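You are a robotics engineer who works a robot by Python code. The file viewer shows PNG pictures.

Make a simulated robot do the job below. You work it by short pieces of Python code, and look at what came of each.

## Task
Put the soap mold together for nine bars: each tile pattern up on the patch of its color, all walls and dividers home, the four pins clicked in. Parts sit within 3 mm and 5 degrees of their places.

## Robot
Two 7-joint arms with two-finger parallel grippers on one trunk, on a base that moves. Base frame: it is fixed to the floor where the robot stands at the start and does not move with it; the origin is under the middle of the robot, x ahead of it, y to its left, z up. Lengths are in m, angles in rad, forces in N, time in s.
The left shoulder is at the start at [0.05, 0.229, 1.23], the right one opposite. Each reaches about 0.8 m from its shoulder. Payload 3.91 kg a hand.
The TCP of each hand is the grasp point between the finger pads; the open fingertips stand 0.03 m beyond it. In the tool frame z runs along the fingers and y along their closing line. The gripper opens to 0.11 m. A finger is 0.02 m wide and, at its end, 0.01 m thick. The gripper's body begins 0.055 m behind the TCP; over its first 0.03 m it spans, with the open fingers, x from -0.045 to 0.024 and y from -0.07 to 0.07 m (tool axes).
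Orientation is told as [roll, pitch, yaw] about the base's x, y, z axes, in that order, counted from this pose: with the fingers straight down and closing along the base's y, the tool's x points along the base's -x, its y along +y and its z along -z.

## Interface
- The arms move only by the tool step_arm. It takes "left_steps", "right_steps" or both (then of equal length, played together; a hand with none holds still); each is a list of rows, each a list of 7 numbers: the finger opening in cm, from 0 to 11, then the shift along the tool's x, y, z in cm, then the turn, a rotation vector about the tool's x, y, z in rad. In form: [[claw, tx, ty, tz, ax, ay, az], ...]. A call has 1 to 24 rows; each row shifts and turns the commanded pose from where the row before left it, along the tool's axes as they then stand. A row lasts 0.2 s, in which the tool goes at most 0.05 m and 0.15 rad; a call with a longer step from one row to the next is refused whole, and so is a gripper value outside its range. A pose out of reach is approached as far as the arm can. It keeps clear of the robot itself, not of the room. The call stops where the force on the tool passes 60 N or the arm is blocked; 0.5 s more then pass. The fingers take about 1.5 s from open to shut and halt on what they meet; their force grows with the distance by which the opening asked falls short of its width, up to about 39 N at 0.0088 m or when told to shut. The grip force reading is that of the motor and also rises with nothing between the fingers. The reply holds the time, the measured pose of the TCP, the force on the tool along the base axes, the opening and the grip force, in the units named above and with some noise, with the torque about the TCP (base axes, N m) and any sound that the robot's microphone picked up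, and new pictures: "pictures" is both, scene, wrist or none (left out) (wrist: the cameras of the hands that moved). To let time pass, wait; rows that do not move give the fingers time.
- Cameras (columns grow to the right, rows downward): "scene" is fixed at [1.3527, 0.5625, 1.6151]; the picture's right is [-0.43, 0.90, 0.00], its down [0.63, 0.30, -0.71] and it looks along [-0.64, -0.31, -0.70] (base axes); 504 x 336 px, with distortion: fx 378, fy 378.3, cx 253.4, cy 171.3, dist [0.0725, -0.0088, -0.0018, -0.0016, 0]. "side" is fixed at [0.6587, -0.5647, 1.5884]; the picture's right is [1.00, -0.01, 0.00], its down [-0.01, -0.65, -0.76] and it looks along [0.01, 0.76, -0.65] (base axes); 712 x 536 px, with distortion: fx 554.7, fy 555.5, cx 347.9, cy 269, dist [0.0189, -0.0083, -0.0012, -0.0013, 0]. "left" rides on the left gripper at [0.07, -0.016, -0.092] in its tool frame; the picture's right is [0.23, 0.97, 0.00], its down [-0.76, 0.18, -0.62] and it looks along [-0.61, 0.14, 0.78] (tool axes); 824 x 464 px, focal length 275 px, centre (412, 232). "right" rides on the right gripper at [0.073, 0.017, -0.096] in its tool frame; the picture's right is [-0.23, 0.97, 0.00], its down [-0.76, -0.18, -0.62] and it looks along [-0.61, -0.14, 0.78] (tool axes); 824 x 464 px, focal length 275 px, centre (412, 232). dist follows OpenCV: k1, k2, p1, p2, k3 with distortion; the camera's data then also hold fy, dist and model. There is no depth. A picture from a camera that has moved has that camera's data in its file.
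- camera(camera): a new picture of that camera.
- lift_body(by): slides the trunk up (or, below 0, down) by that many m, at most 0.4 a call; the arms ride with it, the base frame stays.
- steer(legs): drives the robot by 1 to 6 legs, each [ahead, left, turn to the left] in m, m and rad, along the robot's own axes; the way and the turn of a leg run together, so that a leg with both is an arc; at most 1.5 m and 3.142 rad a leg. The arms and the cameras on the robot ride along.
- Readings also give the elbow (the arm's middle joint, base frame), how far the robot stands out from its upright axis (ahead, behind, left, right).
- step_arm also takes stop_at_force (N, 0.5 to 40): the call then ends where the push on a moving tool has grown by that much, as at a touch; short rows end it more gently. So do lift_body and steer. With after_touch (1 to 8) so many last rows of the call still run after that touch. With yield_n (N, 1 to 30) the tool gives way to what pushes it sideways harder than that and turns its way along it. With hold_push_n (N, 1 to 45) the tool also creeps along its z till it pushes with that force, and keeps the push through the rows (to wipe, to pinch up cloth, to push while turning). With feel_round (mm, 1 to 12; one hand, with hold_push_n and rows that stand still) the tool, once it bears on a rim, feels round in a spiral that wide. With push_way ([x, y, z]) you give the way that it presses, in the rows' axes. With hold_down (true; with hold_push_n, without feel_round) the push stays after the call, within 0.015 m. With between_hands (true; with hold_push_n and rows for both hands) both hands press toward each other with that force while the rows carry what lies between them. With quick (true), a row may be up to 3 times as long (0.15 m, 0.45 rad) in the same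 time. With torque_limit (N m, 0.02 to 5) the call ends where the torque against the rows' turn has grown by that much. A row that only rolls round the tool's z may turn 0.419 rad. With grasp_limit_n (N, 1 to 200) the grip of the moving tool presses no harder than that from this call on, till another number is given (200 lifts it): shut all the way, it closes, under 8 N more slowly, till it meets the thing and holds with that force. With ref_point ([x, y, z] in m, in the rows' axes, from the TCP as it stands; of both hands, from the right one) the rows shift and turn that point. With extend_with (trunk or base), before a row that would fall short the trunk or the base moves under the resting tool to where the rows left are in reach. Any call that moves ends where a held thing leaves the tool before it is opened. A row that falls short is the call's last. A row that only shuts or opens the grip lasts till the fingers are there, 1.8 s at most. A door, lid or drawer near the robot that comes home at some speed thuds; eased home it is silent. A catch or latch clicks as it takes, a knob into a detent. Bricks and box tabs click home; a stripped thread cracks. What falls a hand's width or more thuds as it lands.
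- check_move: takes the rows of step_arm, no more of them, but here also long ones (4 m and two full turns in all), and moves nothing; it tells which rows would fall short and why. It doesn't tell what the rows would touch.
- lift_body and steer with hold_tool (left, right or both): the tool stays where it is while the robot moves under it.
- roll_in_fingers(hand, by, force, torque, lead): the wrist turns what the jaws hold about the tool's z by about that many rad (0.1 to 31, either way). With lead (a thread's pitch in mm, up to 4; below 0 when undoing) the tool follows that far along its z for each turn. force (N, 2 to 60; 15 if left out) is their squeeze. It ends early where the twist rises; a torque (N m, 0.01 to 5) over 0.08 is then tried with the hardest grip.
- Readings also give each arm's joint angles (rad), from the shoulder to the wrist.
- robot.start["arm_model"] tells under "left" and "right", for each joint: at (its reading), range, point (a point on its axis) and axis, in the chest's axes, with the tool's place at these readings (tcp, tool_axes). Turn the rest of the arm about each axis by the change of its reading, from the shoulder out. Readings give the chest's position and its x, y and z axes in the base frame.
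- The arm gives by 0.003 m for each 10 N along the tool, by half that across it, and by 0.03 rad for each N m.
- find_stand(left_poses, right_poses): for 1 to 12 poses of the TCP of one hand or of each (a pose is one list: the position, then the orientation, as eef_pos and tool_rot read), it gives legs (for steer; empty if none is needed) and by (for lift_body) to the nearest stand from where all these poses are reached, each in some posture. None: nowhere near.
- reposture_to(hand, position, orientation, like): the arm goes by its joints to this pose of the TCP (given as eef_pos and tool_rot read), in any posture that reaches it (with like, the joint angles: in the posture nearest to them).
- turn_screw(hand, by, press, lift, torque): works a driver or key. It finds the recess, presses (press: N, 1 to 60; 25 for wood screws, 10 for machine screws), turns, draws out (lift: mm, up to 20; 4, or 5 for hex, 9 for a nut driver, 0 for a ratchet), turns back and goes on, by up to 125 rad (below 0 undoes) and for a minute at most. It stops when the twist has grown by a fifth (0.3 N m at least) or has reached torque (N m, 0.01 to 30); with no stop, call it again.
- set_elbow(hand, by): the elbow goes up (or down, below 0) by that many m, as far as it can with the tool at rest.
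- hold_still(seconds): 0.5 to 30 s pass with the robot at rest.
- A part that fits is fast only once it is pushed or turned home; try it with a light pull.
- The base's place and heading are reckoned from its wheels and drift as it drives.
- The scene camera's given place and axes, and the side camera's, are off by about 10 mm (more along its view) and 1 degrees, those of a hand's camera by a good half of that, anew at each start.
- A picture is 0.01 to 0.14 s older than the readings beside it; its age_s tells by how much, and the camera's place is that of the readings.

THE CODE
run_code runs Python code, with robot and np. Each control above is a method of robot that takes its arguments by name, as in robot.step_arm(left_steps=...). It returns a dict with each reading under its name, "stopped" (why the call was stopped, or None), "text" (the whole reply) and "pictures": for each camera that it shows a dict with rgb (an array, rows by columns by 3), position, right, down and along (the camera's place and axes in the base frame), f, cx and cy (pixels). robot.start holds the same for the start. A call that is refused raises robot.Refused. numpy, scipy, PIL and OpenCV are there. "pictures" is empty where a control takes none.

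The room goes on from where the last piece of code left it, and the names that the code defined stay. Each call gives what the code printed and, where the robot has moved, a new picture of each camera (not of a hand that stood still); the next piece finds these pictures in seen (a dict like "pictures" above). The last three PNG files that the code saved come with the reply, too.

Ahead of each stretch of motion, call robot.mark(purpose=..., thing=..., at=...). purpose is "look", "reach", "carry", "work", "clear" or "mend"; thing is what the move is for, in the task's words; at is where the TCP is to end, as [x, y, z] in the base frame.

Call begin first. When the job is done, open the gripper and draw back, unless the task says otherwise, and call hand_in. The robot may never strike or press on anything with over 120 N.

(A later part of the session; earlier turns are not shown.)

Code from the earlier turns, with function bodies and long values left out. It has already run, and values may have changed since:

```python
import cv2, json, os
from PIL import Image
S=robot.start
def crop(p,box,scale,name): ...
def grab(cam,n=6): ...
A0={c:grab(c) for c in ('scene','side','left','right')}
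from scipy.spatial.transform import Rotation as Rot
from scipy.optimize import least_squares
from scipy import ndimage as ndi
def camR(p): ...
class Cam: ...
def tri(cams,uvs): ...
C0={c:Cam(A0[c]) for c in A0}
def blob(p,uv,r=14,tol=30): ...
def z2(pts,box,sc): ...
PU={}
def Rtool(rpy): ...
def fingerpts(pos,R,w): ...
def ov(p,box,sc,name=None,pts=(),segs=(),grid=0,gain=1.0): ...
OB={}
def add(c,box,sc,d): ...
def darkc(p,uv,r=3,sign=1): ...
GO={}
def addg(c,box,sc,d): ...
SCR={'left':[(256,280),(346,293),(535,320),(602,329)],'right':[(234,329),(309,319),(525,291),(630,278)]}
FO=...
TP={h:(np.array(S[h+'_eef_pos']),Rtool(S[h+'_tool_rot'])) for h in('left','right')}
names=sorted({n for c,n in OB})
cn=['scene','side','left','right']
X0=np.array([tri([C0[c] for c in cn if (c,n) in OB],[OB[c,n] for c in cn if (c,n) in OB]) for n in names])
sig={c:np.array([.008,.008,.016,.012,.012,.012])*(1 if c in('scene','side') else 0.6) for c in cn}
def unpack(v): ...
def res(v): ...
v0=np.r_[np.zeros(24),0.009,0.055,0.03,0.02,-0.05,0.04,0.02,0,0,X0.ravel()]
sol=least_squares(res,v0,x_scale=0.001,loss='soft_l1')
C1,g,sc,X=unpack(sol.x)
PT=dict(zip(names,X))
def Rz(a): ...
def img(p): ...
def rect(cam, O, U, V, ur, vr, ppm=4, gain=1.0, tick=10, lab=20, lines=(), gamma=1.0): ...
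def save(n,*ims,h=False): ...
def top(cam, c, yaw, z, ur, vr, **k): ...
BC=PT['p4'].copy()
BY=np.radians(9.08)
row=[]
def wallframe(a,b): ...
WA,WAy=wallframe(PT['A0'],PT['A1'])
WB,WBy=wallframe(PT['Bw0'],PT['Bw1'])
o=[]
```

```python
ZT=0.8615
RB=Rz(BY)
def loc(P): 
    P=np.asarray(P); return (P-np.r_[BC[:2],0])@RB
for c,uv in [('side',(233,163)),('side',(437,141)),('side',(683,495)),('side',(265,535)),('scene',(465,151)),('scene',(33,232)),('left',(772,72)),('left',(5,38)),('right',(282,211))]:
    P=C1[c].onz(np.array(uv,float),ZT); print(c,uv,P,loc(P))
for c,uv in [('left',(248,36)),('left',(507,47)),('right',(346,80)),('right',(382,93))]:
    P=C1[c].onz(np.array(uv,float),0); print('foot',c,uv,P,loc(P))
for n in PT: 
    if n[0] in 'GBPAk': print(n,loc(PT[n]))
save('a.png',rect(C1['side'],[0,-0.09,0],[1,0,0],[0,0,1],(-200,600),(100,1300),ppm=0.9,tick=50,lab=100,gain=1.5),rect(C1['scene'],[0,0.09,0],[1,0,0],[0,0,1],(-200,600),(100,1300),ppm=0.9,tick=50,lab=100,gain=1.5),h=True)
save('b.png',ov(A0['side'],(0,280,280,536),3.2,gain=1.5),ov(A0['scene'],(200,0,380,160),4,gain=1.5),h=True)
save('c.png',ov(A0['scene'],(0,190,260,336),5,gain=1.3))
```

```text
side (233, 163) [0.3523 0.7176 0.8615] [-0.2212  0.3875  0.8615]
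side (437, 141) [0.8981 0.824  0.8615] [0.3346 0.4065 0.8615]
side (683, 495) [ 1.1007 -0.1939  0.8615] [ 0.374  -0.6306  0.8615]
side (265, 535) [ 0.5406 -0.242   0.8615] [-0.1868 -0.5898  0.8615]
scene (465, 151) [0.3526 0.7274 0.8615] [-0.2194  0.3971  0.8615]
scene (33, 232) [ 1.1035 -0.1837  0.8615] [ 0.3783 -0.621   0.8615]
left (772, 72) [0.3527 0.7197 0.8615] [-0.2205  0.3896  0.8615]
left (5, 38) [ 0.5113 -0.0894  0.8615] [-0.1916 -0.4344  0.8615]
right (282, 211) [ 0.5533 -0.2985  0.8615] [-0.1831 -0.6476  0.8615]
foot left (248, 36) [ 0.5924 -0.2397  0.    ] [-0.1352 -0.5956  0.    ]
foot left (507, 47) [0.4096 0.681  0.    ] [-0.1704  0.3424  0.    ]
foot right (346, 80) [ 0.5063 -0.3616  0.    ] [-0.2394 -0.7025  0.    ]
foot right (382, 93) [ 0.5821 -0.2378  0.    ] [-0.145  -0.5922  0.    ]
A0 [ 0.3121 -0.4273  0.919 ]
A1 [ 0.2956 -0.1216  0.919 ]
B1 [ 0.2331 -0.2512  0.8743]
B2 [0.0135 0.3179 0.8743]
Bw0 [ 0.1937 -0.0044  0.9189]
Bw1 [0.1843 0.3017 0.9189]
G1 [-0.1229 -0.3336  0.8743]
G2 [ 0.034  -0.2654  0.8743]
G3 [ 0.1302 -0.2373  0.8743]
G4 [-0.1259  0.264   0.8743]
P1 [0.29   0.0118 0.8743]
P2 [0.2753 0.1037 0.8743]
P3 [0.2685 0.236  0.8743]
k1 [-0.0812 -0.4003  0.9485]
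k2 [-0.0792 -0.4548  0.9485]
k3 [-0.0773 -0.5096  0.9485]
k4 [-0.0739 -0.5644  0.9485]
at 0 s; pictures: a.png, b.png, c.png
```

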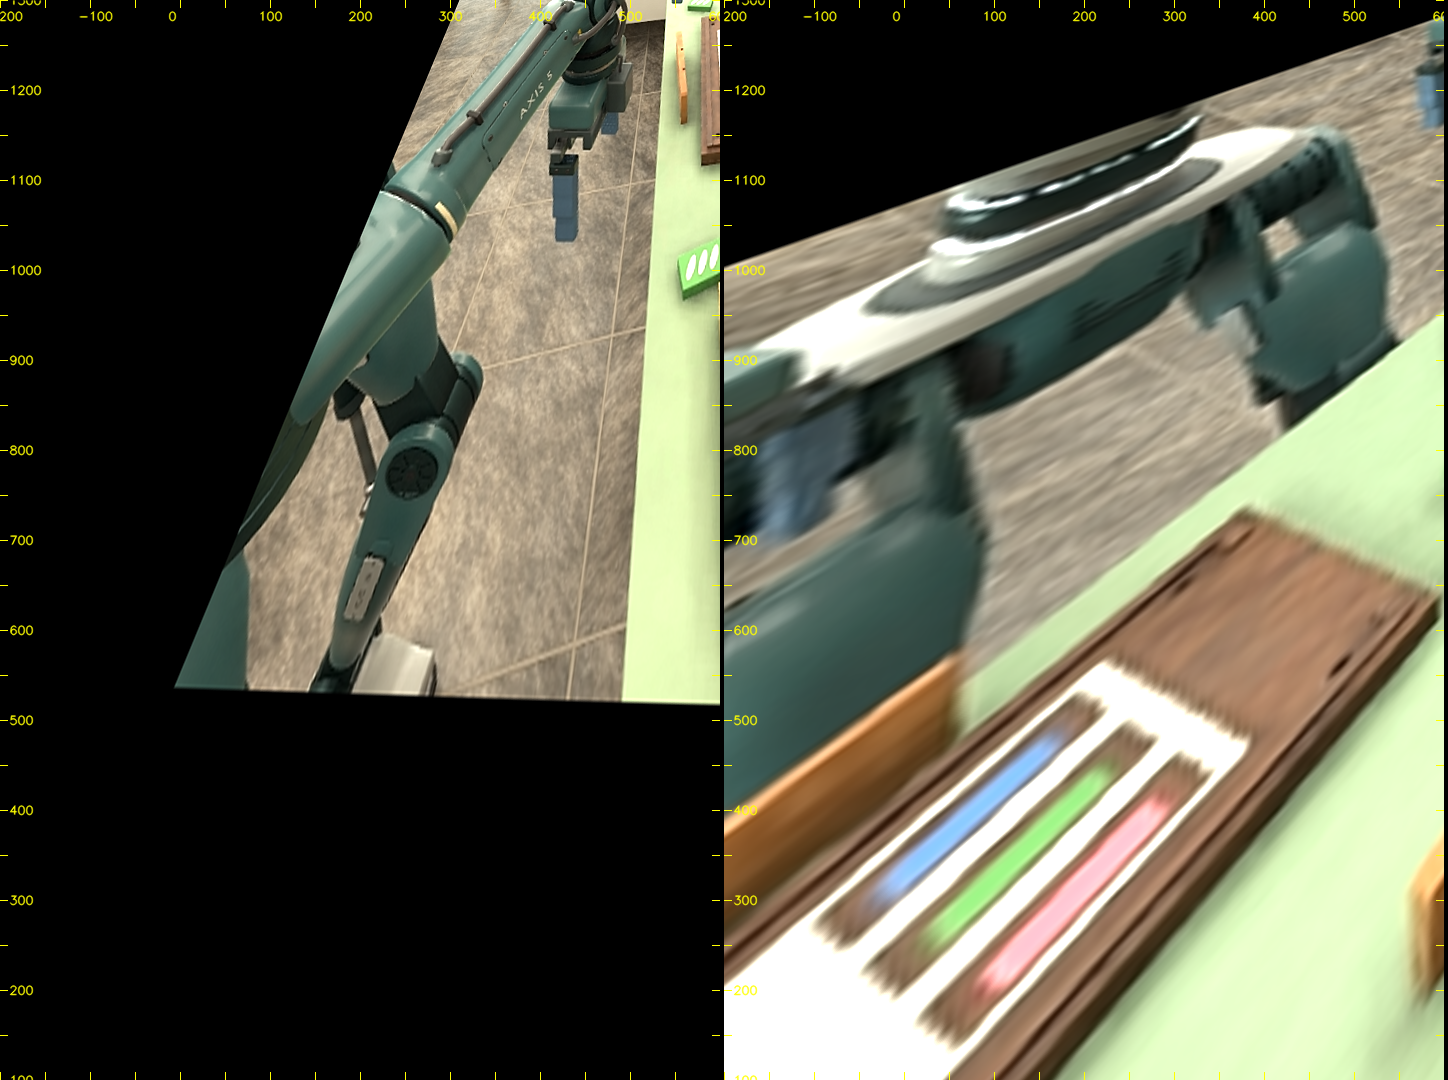

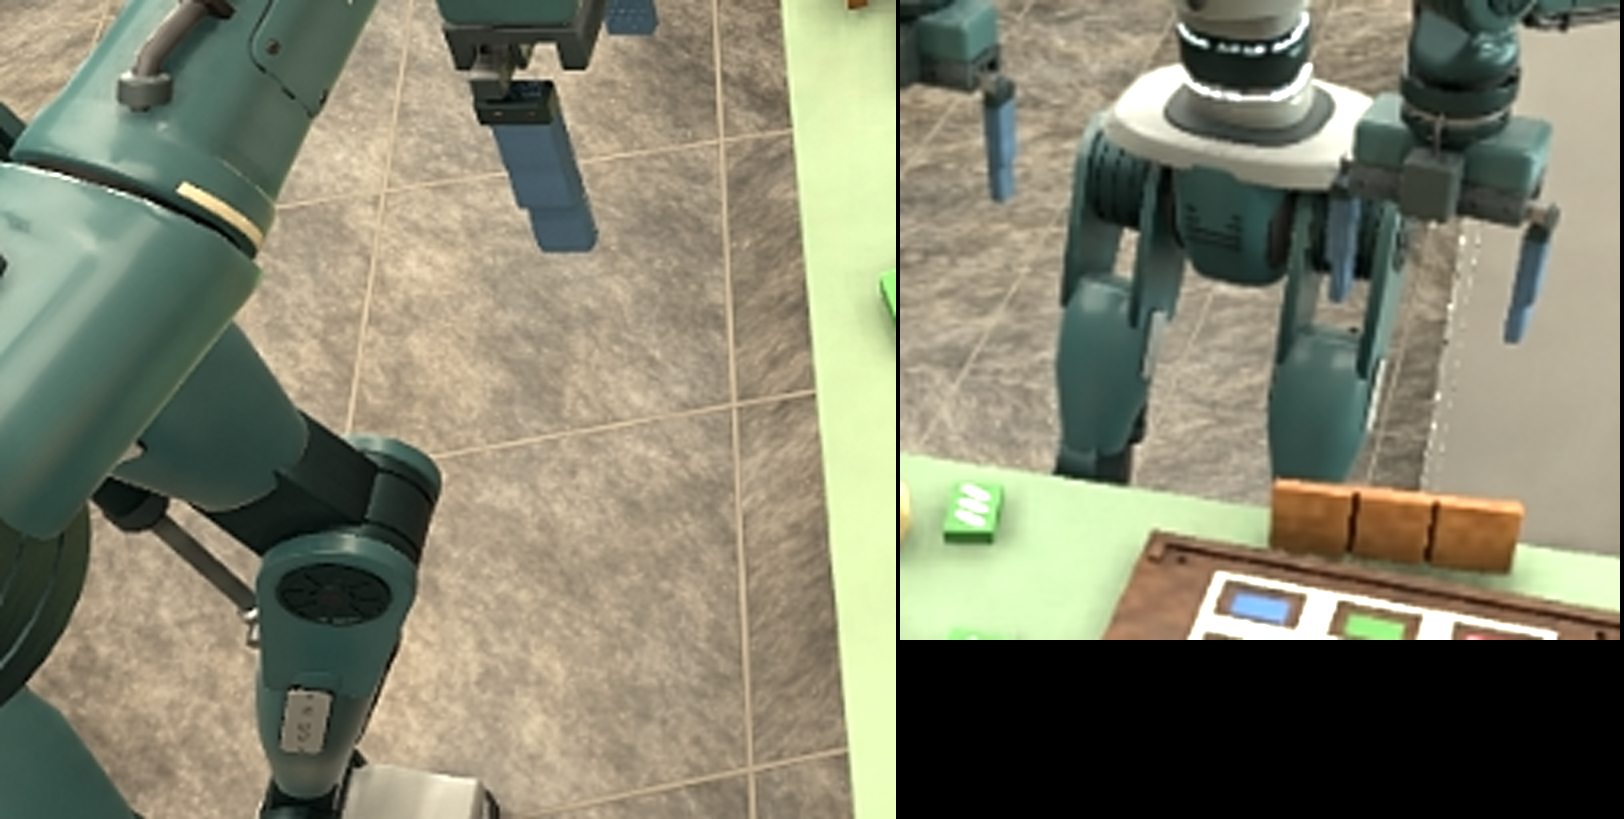

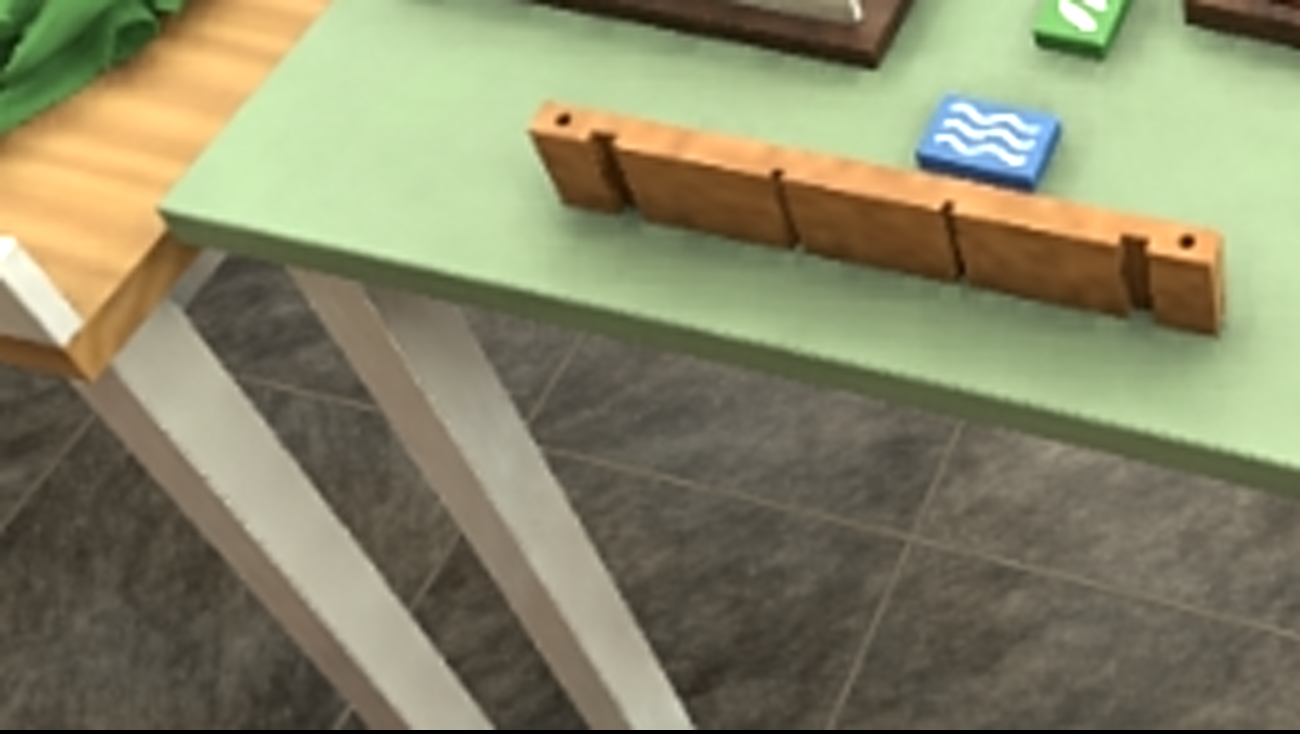

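```python
def boxedges(lo,hi,which='all'):
    x0,y0,z0=lo;x1,y1,z1=hi;E=[]
    for z in ((z1,) if which=='top' else (z1,z0)):
        E+=[((x0,y0,z),(x1,y0,z)),((x1,y0,z),(x1,y1,z)),((x1,y1,z),(x0,y1,z)),((x0,y1,z),(x0,y0,z))]
    if which=='all':
        E+=[((x,y,z0),(x,y,z1)) for x in(x0,x1) for y in(y0,y1)]
    return E
def hits(o,P,boxes,shrink=0.0002,stop=0.0012):
    # boxes: (R,t,lo,hi); is the segment o->P blocked?
    m=np.zeros(len(P),bool)
    L=np.linalg.norm(P-o,axis=1)
    for R,t,lo,hi in boxes:
        a=(o-t)@R; d=(P-o)@R; d=np.where(np.abs(d)<1e-12,1e-12,d)
        t1=(np.array(lo)+shrink-a)/d; t2=(np.array(hi)-shrink-a)/d
        tn=np.minimum(t1,t2).max(1); tf=np.maximum(t1,t2).min(1)
        m|=(tn<tf)&(tf>0)&(tn<1-0.0001/L)
    return m
def samp(im,uv):
    sh=uv.shape[:-1]; u=uv.reshape(-1,2).astype(np.float32)
    return np.stack([ndi.map_coordinates(im[...,k],[u[:,1],u[:,0]],order=3,prefilter=False,mode='nearest') for k in range(3)],-1).reshape(*sh,3)
def coef(p):
    if 'coef' not in p: p['coef']=np.stack([ndi.spline_filter(img(p)[...,k].astype(np.float64),3) for k in range(3)],-1).astype(np.float32)
    return p['coef']
def measure(cam,E,boxes,rng=3.0,step=2.0,thr=6.0,margin=1.5):
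    # E: (n,2,3) world edges. returns idx,s,uv_measured,normal,weight,polarity
    E=np.asarray(E); I=[];Sx=[]
    zc=((E-cam.t)@cam.R)[...,2]
    for i,e in enumerate(E):
        if zc[i].min()<0.02: continue
        uv=cam.proj(e); L=min(np.linalg.norm(uv[1]-uv[0]),1500)
        if L<2*margin+0.5: continue
        n=max(1,int((L-2*margin)/step)); s=(margin+(np.arange(n)+0.5)*(L-2*margin)/n)/L
        I+=[i]*n; Sx+=list(s)
    if not I: return None
    I=np.array(I);Sx=np.array(Sx)
    P=E[I,0]+(E[I,1]-E[I,0])*Sx[:,None]; uv=cam.proj(P)
    H,W=cam.p['rgb'].shape[:2]
    Xc=(P-cam.t)@cam.R
    ok=(uv[:,0]>4)&(uv[:,0]<W-5)&(uv[:,1]>4)&(uv[:,1]<H-5)&(np.hypot(Xc[:,0],Xc[:,1])<2.0*Xc[:,2])
    ok[ok]&=~hits(cam.t,P[ok],boxes)
    if 'mask' in cam.p:
        k=np.nonzero(ok)[0]; ok[k]&=~cam.p['mask'][np.round(uv[k,1]).astype(int),np.round(uv[k,0]).astype(int)]
    I,Sx,P,uv=I[ok],Sx[ok],P[ok],uv[ok]
    if len(I)==0: return None
    d=E[I,1]-E[I,0]; d/=np.linalg.norm(d,axis=1,keepdims=True)
    t=cam.proj(P+d*1e-4)-uv; t/=np.linalg.norm(t,axis=1,keepdims=True); n=np.c_[-t[:,1],t[:,0]]
    h=0.25; ks=np.arange(-rng-1.25,rng+1.26,h)
    G=uv[:,None,None]+n[:,None,None]*ks[None,:,None,None]+t[:,None,None]*np.array([-0.8,0,0.8])[None,None,:,None]
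    pr=samp(coef(cam.p),G).mean(2)
    gv=(pr[:,4:]-pr[:,:-4]); g=np.linalg.norm(gv,axis=2); kk=ks[2:-2]
    pk=np.zeros_like(g,bool); pk[:,1:-1]=(g[:,1:-1]>=g[:,:-2])&(g[:,1:-1]>g[:,2:])
    sc=np.where(pk&(np.abs(kk)<=rng),np.sqrt(g)*np.exp(-0.5*(kk/(0.6*rng))**2),0)
    j=sc.argmax(1); r=np.arange(len(j)); good=(sc[r,j]>0)&(g[r,j]>thr); j=np.clip(j,1,len(kk)-2)
    a,b,c=g[r,j-1],g[r,j],g[r,j+1]; off=kk[j]+h*0.5*(a-c)/np.minimum(a-2*b+c,-1e-6)
    w=np.clip(b/30,0.2,1); pol=np.sign(gv[r,j].sum(1))
    return dict(I=I[good],s=Sx[good],uv=(uv+n*off[:,None])[good],n=n[good],w=w[good],pol=pol[good])
def eres(cam,E,m):
    P=E[m['I'],0]+(E[m['I'],1]-E[m['I'],0])*m['s'][:,None]
    return ((cam.proj(P)-m['uv'])*m['n']).sum(1)
def fit(fn,v0,rngs=(4,2.5,1.5,1.2),prior=None,verbose=True,thr=6.0,step=2.0,sig=0.25):
    # fn(v)-> list of (cam,E,boxes)
    v=np.array(v0,float)
    for rg in rngs:
        M=[measure(c,E,B,rng=rg,thr=thr,step=step) for c,E,B in fn(v)]
        def r(x):
            o=[eres(c,np.asarray(E),m)*m['w']/sig for (c,E,B),m in zip(fn(x),M) if m is not None and len(m['I'])]
            o=np.concatenate(o) if o else np.zeros(0); k=max(1.0,rg/1.2)
            o=np.sign(o)*k*np.sqrt(np.log1p((o/k)**2))
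            return np.r_[o,prior(x)] if prior else o
        so=least_squares(lambda d:r(v+d*1e-3),np.zeros(len(v)),diff_step=None,x_scale=1.0,max_nfev=25,jac='2-point'); v=v+so.x*1e-3
    sd=np.sqrt(np.abs(np.diag(np.linalg.pinv(so.jac.T@so.jac))))*1e-3
    st=[(len(m['I']),round(float(np.median(np.abs(eres(c,np.asarray(E),m)))),2)) if m is not None and len(m['I']) else None for (c,E,B),m in zip(fn(v),M)]
    if verbose: print('  fit n,med px:',st)
    fit.M=M; fit.sd=sd; fit.st=st
    return v
def place(E,R,t): return np.asarray(E,float)@R.T+t
def segs_of(cam,E,boxes,n=24):
    out=[]
    for e in E:
        s=np.linspace(0,1,n+1); P=e[0]+(e[1]-e[0])*s[:,None]; vis=~hits(cam.t,P,boxes)&(((P-cam.t)@cam.R)[:,2]>0.02); uv=cam.proj(P)
        out+=[(uv[i],uv[i+1]) for i in range(n) if vis[i] and vis[i+1]]
    return out
def gripboxes(pos,R,w):
    B=[(R,pos,(-0.05,-0.062,-0.09),(0.0245,0.062,-0.054))]
    for s in(-1,1):
        ys=sorted([s*(w/2-0.0003),s*(w/2+0.012)]); B.append((R,pos,(-0.0115,ys[0],0.005),(0.0115,ys[1],0.0312)))
        ys=sorted([s*(w/2-0.0003),s*(w/2+0.016)]); B.append((R,pos,(-0.0135,ys[0],-0.045),(0.0135,ys[1],0.008)))
        ys=sorted([s*(w/2-0.0003),s*(w/2+0.022)]); B.append((R,pos,(-0.016,ys[0],-0.056),(0.02,ys[1],-0.04)))
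    return B
GB0=gripboxes(*TP['left'],0.111)+gripboxes(*TP['right'],0.111)
tyaw=dict(G1=113,G2=8,G3=98,G4=86,B1=12,B2=-22,P1=31,P2=82,P3=81)
TN=list(tyaw)
occ0=GB0+[(Rz(WAy),np.r_[WA[:2],ZT],(-.009,-.167,0),(.009,.167,.058)),(Rz(WBy),np.r_[WB[:2],ZT],(-.009,-.167,0),(.009,.167,.058)),(Rz(0.2),np.array([0.62,-0.12,ZT]),(-.02,-.105,0),(.02,.105,.1)),(Rz(0.15),np.array([0.575,0.605,ZT]),(-.095,-.007,0),(.095,.007,.058))]
def fn(v):
    hw,hl,z1,z0=v[:4]; E=[];B=list(occ0)
    for i,n in enumerate(TN):
        x,y,a=v[4+3*i:7+3*i]; R=Rz(a); t=np.array([x,y,0]); E.append(place(boxedges((-hw,-hl,z0),(hw,hl,z1)),R,t)); B.append((R,t,(-hw,-hl,z0),(hw,hl,z1)))
    E=np.concatenate(E); return [(C1[c],E,B) for c in cn]
v=np.r_[0.0195,0.0305,0.8743,ZT,np.concatenate([[PT[n][0],PT[n][1],np.radians(tyaw[n])] for n in TN])]
v=fit(fn,v,rngs=(2,1.5,1.2),step=1.5)
print(v[:4],fit.sd[:4]); TILE={n:v[4+3*i:7+3*i].copy() for i,n in enumerate(TN)}
for n in TN: print(n,TILE[n][:2],np.degrees(TILE[n][2]).round(1),(TILE[n][:2]-PT[n][:2])*1e3)
(_,E,B)=fn(v)[0]
ov(A0['side'],(250,150,520,400),5,'a.png',segs=segs_of(C1['side'],E,B))
```

```text
fit n,med px: [(498, 0.12), (547, 0.15), (402, 0.19), (171, 0.24)]
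[0.0198 0.0308 0.8733 0.86  ] [0.     0.     0.     0.0001]
G1 [0.5632 0.0213] 112.7 [0.004  0.2588]
G2 [0.7075 0.1133] 7.6 [0.1549 0.1848]
G3 [0.798  0.1557] 99.5 [ 0.1237 -0.3502]
G4 [0.4662 0.6103] 85.2 [ 0.3542 -0.3306]
B1 [0.9012 0.1581] 10.5 [-0.5094 -0.5342]
B2 [0.5954 0.6855] -20.6 [ 0.3078 -0.4679]
P1 [0.9157 0.4271] 31.3 [-0.7082 -0.1894]
P2 [0.8873 0.5151] 82.3 [-0.1475 -0.5149]
P3 [0.8601 0.6454] 78.7 [0.3785 0.0868]
at 0 s; pictures: a.png
```

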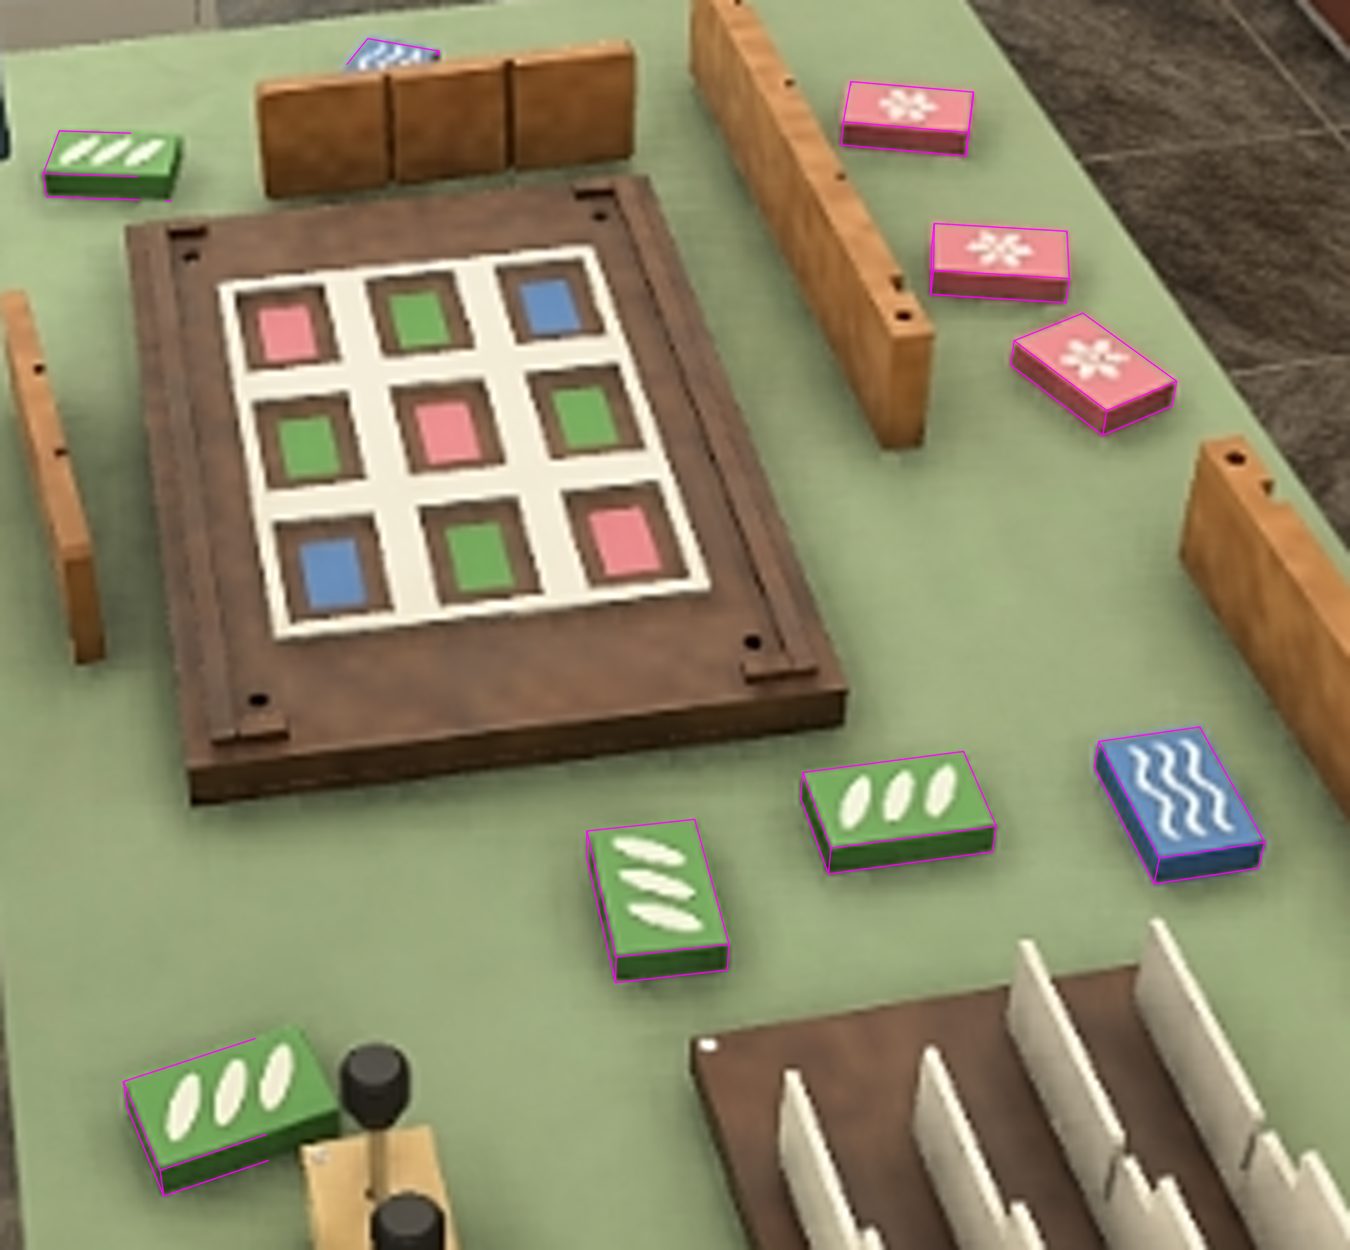

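```python
ZT=0.860
def T2(a,b): 
    cs=[C1['side'],C1['scene']];uv=[np.array(z2([a],(260,220),4)[0]),np.array(z2([b],(60,80),3.6)[0])]
    return tri(cs,uv)
DV={}
for n,(s0,c0,s1,c1) in dict(D1=((748,998),(210,210),(593,578),(423,244)),D2=((879,972),(181,245),(705,560),(402,282)),D3=((1055,1050),(108,276),(781,474),(422,332)),D4=((1185,1024),(72,315),(885,457),(398,375))).items():
    a,b=T2(s0,c0),T2(s1,c1); c,y=wallframe(a,b); DV[n]=(c,y); print(n,c,np.degrees(y),np.linalg.norm(b-a),loc(c))
q=[C1['left'].onz(np.array(u),0.919) for u in z2([(285,131),(296,177),(921,155),(925,108)],(240,70),3.5)]
S1c,S1y=wallframe((q[0]+q[1])/2,(q[2]+q[3])/2); print('S1',S1c,np.degrees(S1y),np.linalg.norm(q[2]-q[1]),np.linalg.norm(q[0]-q[1]),loc(S1c))
q=[C1['scene'].onz(np.array(u),0.919) for u in z2([(1250,308),(1263,308),(1268,500),(1250,500)],(60,80),3.6)]
S2c,S2y=wallframe((q[2]+q[3])/2,(q[0]+q[1])/2); print('S2',S2c,np.degrees(S2y),np.linalg.norm(q[2]-q[1]),loc(S2c))
o=[]
for n,cs in (('D1',('left','scene')),('D3',('left',)),('D4',('scene','side'))):
    c,y=DV[n]; R=Rz(y)
    for cc in cs: o.append(rect(C1[cc],np.r_[c[:2],ZT],R[:,1],[0,0,1],(-145,145),(5,85),ppm=4))
save('a.png',*o)
o=[]
for n in('k1','k3'):
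  for cc in('left','right','side','scene'):
    d=C1[cc].t-PT[n]; d[2]=0; d/=np.linalg.norm(d)
    o.append(rect(C1[cc],np.r_[PT[n][:2],ZT],[-d[1],d[0],0],[0,0,1],(-22,22),(10,125),ppm=4,gain=1.3))
save('b.png',*o,h=True)
```

```text
D1 [ 0.7599 -0.0946  0.9146] 11.634200953919906 0.18219885307061628 [ 0.0531 -0.4788  0.9146]
D2 [ 0.8039 -0.0853  0.9144] 11.608029183345536 0.1832171937331492 [ 0.098  -0.4766  0.9144]
D3 [ 0.8482 -0.0764  0.9135] 11.411690813680293 0.25616684855467453 [ 0.1432 -0.4747  0.9135]
D4 [ 0.8922 -0.0678  0.9137] 11.441356668632686 0.25742415741068714 [ 0.1879 -0.4732  0.9137]
S1 [0.4689 0.3369 0.919 ] 15.17837728306452 0.18212452697707399 0.012694184415387865 [-0.1662 -0.0068  0.919 ]
S2 [0.6349 0.6105 0.919 ] 100.79805135287589 0.18110503638279185 [0.041  0.2372 0.919 ]
at 0 s; pictures: a.png, b.png
```

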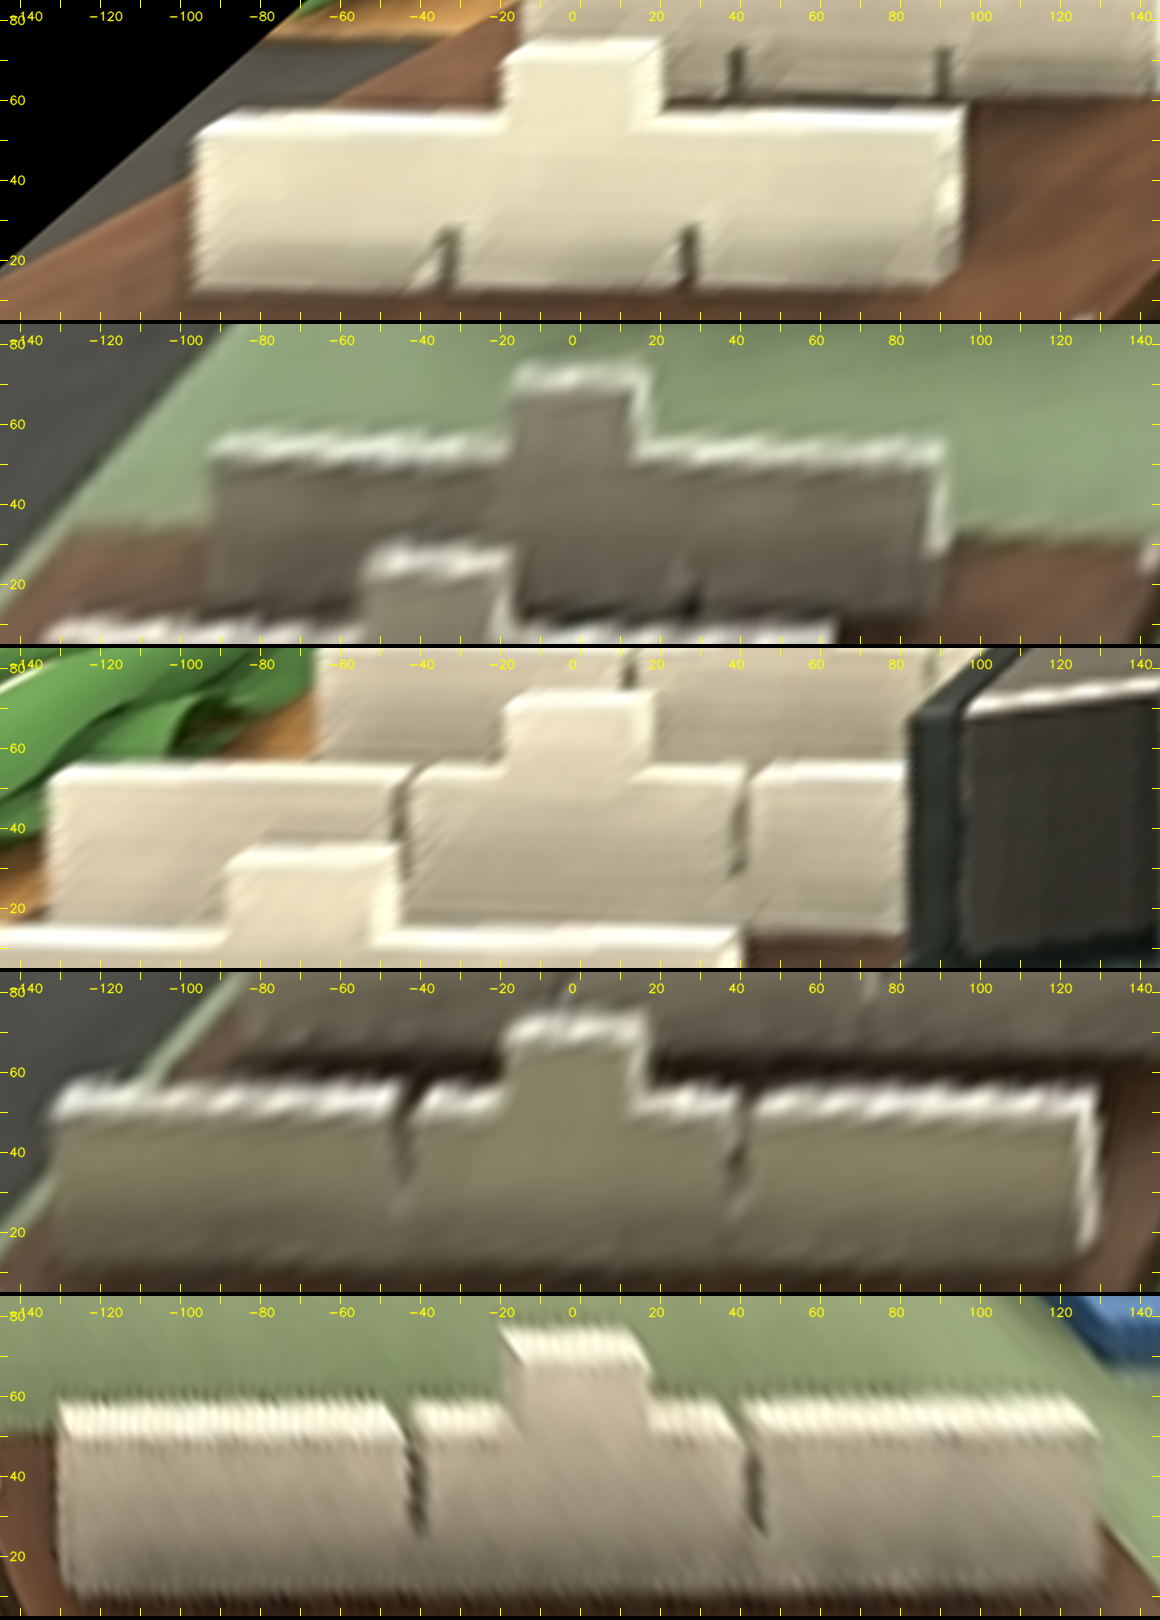

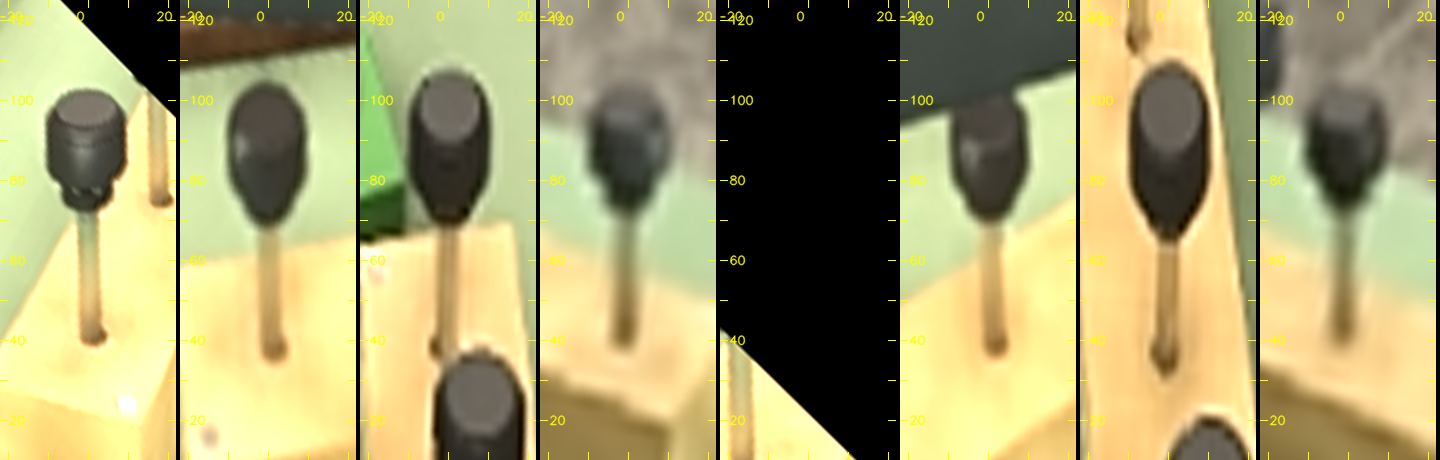

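```python
AM=S['arm_model']
ARM={h:dict(at=np.array(AM[h]['at']),rng=np.array(AM[h]['range']),pt=np.array(AM[h]['point']),ax=np.array(AM[h]['axis'])/np.linalg.norm(AM[h]['axis'],axis=1,keepdims=True),tcp=np.array(AM[h]['tcp']),R=np.array(AM[h]['tool_axes']).T) for h in AM}
def rod(a,t):
    K=np.array([[0,-a[2],a[1]],[a[2],0,-a[0]],[-a[1],a[0],0]]); return np.eye(3)+np.sin(t)*K+(1-np.cos(t))*K@K
def fk(h,q,full=False):
    m=ARM[h]; R=np.eye(3);t=np.zeros(3);ps=[];axs=[]
    for i in range(7):
        p=R@m['pt'][i]+t; a=R@m['ax'][i]; ps.append(p);axs.append(a)
        Ri=rod(a,q[i]-m['at'][i]); R=Ri@R; t=Ri@(t-p)+p
    P=R@m['tcp']+t; Rt=R@m['R']
    return (P,Rt,np.array(ps),np.array(axs)) if full else (P,Rt)
def ik(h,P,R,q0,it=80):
    m=ARM[h]; q=np.array(q0,float); lo,hi=m['rng'][:,0]+0.03,m['rng'][:,1]-0.03
    for k in range(it):
        p,r,ps,ax=fk(h,q,True); e=np.r_[P-p,0.3*Rot.from_matrix(R@r.T).as_rotvec()]
        if np.linalg.norm(e)<2e-4: break
        J=np.vstack([np.cross(ax,p-ps).T,0.3*ax.T]); free=np.ones(7,bool)
        for _ in range(3):
            Jf=J*free; dq=Jf.T@np.linalg.solve(Jf@Jf.T+2e-4*np.eye(6),e)
            bad=((q<=lo+1e-6)&(dq<0))|((q>=hi-1e-6)&(dq>0))
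            if not (bad&free).any(): break
            free&=~bad
        dq*=min(1,0.3/max(np.abs(dq).max(),1e-9)); q=np.clip(q+dq,lo,hi)
    return q,np.linalg.norm(e)
def Rdown(yaw): return Rz(yaw)@np.diag([-1.,1,-1])
for h in ARM:
    m=ARM[h]; print(h,np.linalg.norm(m['pt'][3]-m['pt'][1]),np.linalg.norm(m['pt'][5]-m['pt'][3]))
    for q4 in(0.035,0.2,0.4,0.6,1.0,2.0,2.51):
        q=m['at'].copy(); q[3]=q4; p,r,ps,ax=fk(h,q,True); print('  ',q4,np.linalg.norm(ps[5]-ps[1]).round(4),end='')
    print()
# pelvis front from the scene camera, on the robot's middle plane
for uv in [(283,70),(284,44),(286,41),(285,24),(286,12)]:
    d=C1['scene'].ray(np.array(uv,float)); k=-C1['scene'].t[1]/d[1]; print(uv,C1['scene'].t+k*d)
def pose6(P,yaw): return [float(P[0]),float(P[1]),float(P[2]),0,0,float(yaw)]
for nm,h,ps in [('wallA','right',[pose6([*WA[:2],0.92],WAy+np.pi/2),pose6([*WA[:2],1.0],WAy+np.pi/2)]),('P1','left',[pose6([*TILE['P1'][:2],0.895],TILE['P1'][2])])]:
    r=robot.find_stand(**{h+'_poses':ps}); print(nm,r['text'])
ov(A0['scene'],(220,0,370,130),9,'a.png',gain=1.4)
```

```text
left 0.3107003701317396 0.3006131068333515
   0.035 0.6106   0.2 0.6109   0.4 0.6058   0.6 0.5946   1.0 0.5545   2.0 0.3633   2.51 0.2276
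right 0.3106167091448881 0.300742963342453
   0.035 0.6107   0.2 0.611   0.4 0.6058   0.6 0.5946   1.0 0.5546   2.0 0.3634   2.51 0.2277
(283, 70) [-0.0205  0.      0.7605]
(284, 44) [-0.0204  0.      0.8789]
(286, 41) [-0.0412  0.      0.8824]
(285, 24) [-0.0228  0.      0.9605]
(286, 12) [-0.0282  0.      1.0049]
wallA legs: [[1.2, 0.225, 0.0]]
by: 0.0
P1 legs: [[0.225, 0.225, 0.0], [0.0, 0.0, -1.047]]
by: -0.1
at 0 s; pictures: scene, side, a.png
```

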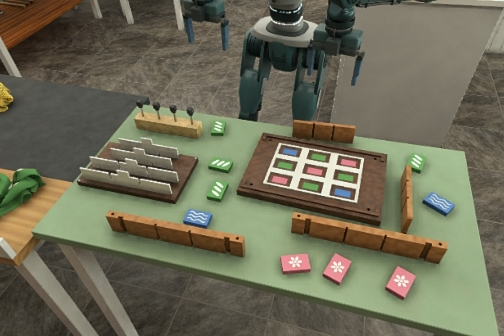

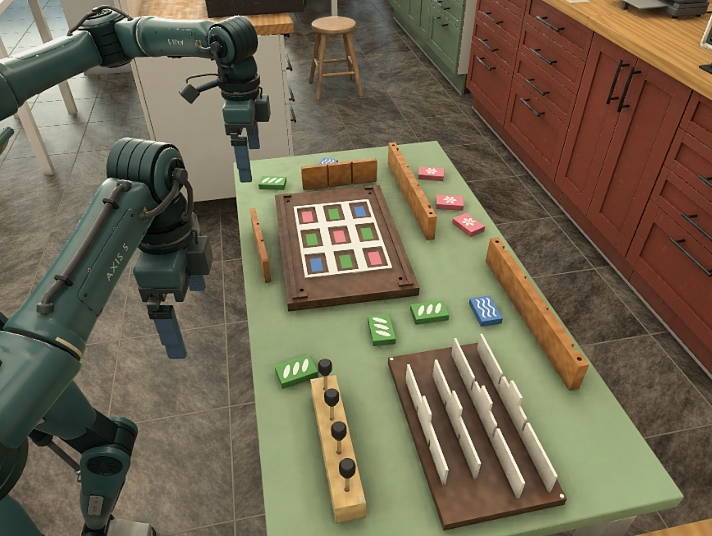

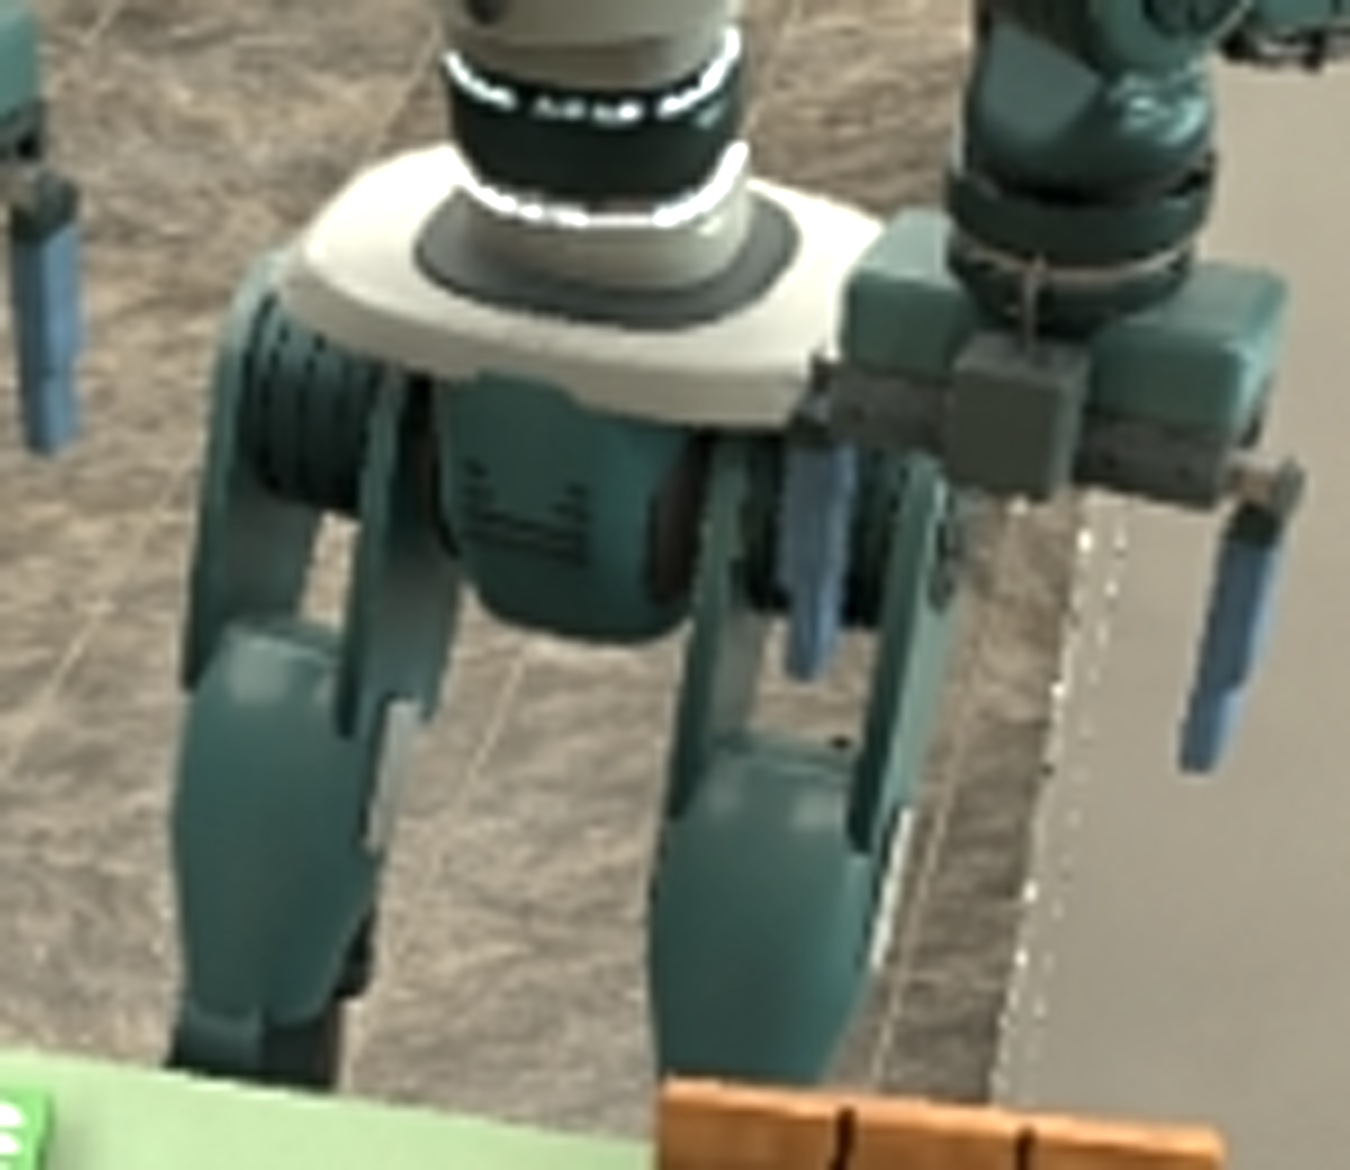

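```python
D=dict(zt=0.860,hb=0.0215,bx=0.1245,by=0.1845,gh=0.004,gx=0.086,gy=0.124,px=0.021,py=0.032,cx=0.059,cy=0.084,ax=0.0117,ay=0.0205,ah=0.0,
       rx=0.105,rx2=0.115,rh=0.005,ry=0.1675,ry2=0.1775,
       tw=0.0198,tl=0.0308,th=0.0133,
       wt=0.009,wl=0.167,wh=0.059,wg=0.130,wgw=0.0065,wgd=0.006,ngw=0.0025,ngd=0.005,
       st=0.006,sl=0.091,sh=0.059,
       dt=0.0018,dls=0.091,dll=0.1285,dh=0.050,dtab=0.016,dth=0.018,dz=0.004,dsw=0.0025,rk=0.014)
def rectE(x0,x1,y0,y1,z): return [((x0,y0,z),(x1,y0,z)),((x1,y0,z),(x1,y1,z)),((x1,y1,z),(x0,y1,z)),((x0,y1,z),(x0,y0,z))]
def m_mold(D,rails=True,plate=True):
    # z=0 at the plate's top
    E=[];B=[((-D['bx'],-D['by'],-D['hb']),(D['bx'],D['by'],0))]
    if plate: E+=boxedges(*B[0])
    for i in(-1,0,1):
        for j in(-1,0,1):
            x,y=i*D['cx'],j*D['cy']
            E+=rectE(x-D['ax'],x+D['ax'],y-D['ay'],y+D['ay'],0.0002)+rectE(x-D['px'],x+D['px'],y-D['py'],y+D['py'],D['gh'])
    E+=rectE(-D['gx'],D['gx'],-D['gy'],D['gy'],D['gh'])
    xs=[-D['gx']]+[i*D['cx']+s*D['px'] for i in(-1,0,1) for s in(-1,1)]+[D['gx']]
    ys=[-D['gy']]+[i*D['cy']+s*D['py'] for i in(-1,0,1) for s in(-1,1)]+[D['gy']]
    for k in range(4):
        B.append(((xs[2*k],-D['gy'],0),(xs[2*k+1],D['gy'],D['gh']))); B.append(((-D['gx'],ys[2*k],0),(D['gx'],ys[2*k+1],D['gh'])))
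    for s in(-1,1):
        a,b=sorted([s*D['rx'],s*D['rx2']]); B.append(((a,-D['ry2'],0),(b,D['ry2'],D['rh'])))
        if rails:
            for z in(0,D['rh']): E+=[((s*D['rx'],-D['ry'],z),(s*D['rx'],D['ry'],z)),((s*D['rx2'],-D['ry2'],z),(s*D['rx2'],D['ry2'],z))]
        for t in(-1,1):
            a,b=sorted([s*0.087,s*D['rx']]); c,d=sorted([t*D['ry'],t*D['ry2']]); B.append(((a,c,0),(b,d,D['rh'])))
            if rails:
                for z in(0,D['rh']): E+=[((a,c,z),(b,c,z)),((a,d,z),(b,d,z))]
    return E,B
def m_tile(D):
    b=((-D['tw'],-D['tl'],0),(D['tw'],D['tl'],D['th'])); return boxedges(*b),[b]
def grooved(t,l,h,gs):
    # wall along y, grooves (centre, half width, depth) on the +x face
    pts=[(-t,-l),(t,-l)];B=[];y0=-l
    for c,w,d in gs:
        pts+=[(t,c-w),(t-d,c-w),(t-d,c+w),(t,c+w)]; B.append(((-t,y0,0),(t,c-w,h))); B.append(((-t,c-w-0.001,0),(t-d,c+w+0.001,h))); y0=c+w
    pts+=[(t,l),(-t,l)]; B.append(((-t,y0,0),(t,l,h))); E=[]
    for a,b in zip(pts,pts[1:]+pts[:1]):
        E+=[((*a,h),(*b,h)),((*a,0),(*b,0))]
        if abs(abs(a[0])-t)<1e-9: E.append(((*a,0),(*a,h)))
    return E,B
def m_long(D): return grooved(D['wt'],D['wl'],D['wh'],[(-D['wg'],D['wgw'],D['wgd']),(-D['cy']/2,D['ngw'],D['ngd']),(D['cy']/2,D['ngw'],D['ngd']),(D['wg'],D['wgw'],D['wgd'])])
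def m_short(D): return grooved(D['st'],D['sl'],D['sh'],[(-D['cx']/2,D['ngw'],D['ngd']),(D['cx']/2,D['ngw'],D['ngd'])])
def m_div(D,long):
    t,h,w,tb,H=D['dt'],D['dh'],D['dsw'],D['dtab'],D['dh']+D['dth']
    if long:
        l=D['dll'];c=D['cy']/2
        pts=[(-l,0),(l,0),(l,h),(c+w,h),(c+w,h/2),(c-w,h/2),(c-w,h),(tb,h),(tb,H),(-tb,H),(-tb,h),(-c+w,h),(-c+w,h/2),(-c-w,h/2),(-c-w,h),(-l,h)]
        B=[((-t,-l,0),(t,l,h/2))]
    else:
        l=D['dls'];c=D['cx']/2
        pts=[(-l,0),(-c-w,0),(-c-w,h/2),(-c+w,h/2),(-c+w,0),(c-w,0),(c-w,h/2),(c+w,h/2),(c+w,0),(l,0),(l,h),(tb,h),(tb,H),(-tb,H),(-tb,h),(-l,h)]
        B=[((-t,-l,h/2),(t,l,h))]
    B+=[((-t,-l,0),(t,-c-w,h)),((-t,-c+w,0),(t,c-w,h)),((-t,c+w,0),(t,l,h)),((-t,-tb,h-0.001),(t,tb,H))]
    E=[((s*t,*a),(s*t,*b)) for s in(-1,1) for a,b in zip(pts,pts[1:]+pts[:1])]
    return E,B
def model(n,D):
    return m_mold(D) if n=='M' else m_long(D) if n in('WA','WB') else m_short(D) if n[0]=='S' else m_div(D,n in('D3','D4')) if n[0]=='D' else m_tile(D)
# poses: x,y,z,yaw
OBJ={'M':np.r_[BC[:2],0.8815,BY],'WA':np.r_[WA[:2],ZT,WAy],'WB':np.r_[WB[:2],ZT,WBy],'S1':np.r_[S1c[:2],ZT,S1y],'S2':np.r_[S2c[:2],ZT,S2y+np.pi]}
for n in TN: OBJ[n]=np.r_[TILE[n][:2],ZT,TILE[n][2]]
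for n in DV: OBJ[n]=np.r_[DV[n][0][:2],ZT+0.004,DV[n][1]]
RKc=(DV['D2'][0]+DV['D3'][0])/2; RKy=np.radians(11.4)
def statics(): 
    return [(Rz(RKy),np.r_[RKc[:2],ZT],(-0.09,-0.143,0),(0.09,0.143,0.014)),(Rz(RKy),np.r_[(PT['k2'][:2]+PT['k3'][:2])/2,ZT],(-.021,-.103,0),(.021,.103,.041))]+[(np.eye(3),np.r_[PT[k][:2],ZT],(-.011,-.011,0.04),(.011,.011,.1)) for k in PINS_IN_BLOCK]
PINS_IN_BLOCK=['k1','k2','k3','k4']
def RT(p): 
    return (Rz(p[3]),np.array(p[:3])) if len(p)==4 else (Rz(p[3])@Rot.from_rotvec([p[4],p[5],0]).as_matrix(),np.array(p[:3]))
def world(O,D,use=None):
    E=[];B=statics()
    for n,p in O.items():
        e,b=model(n,D); R,t=RT(p)
        if use is None or n in use: E.append(place(e,R,t))
        B+=[(R,t,lo,hi) for lo,hi in b]
    return np.concatenate(E),B
E,B=world(OBJ,D); B+=GB0
ov(A0['side'],(230,130,620,536),3.5,'a.png',segs=segs_of(C1['side'],E,B,8))
ov(A0['left'],(0,60,680,320),2.3,'b.png',segs=segs_of(C1['left'],E,B,8))
for uv in[(240,198),(195,201),(290,150)]: print(C1['side'].onz(np.array(uv,float),0))
print(C1['scene'].onz(np.array((335,118.)),0),C1['scene'].onz(np.array((442,147.)),0))
```

```text
[0.0854 1.8789 0.    ]
[-0.1438  1.8553  0.    ]
[0.3082 2.3876 0.    ]
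[-0.7983  0.0883  0.    ] [-0.779   0.7849  0.    ]
at 0 s; pictures: a.png, b.png
```

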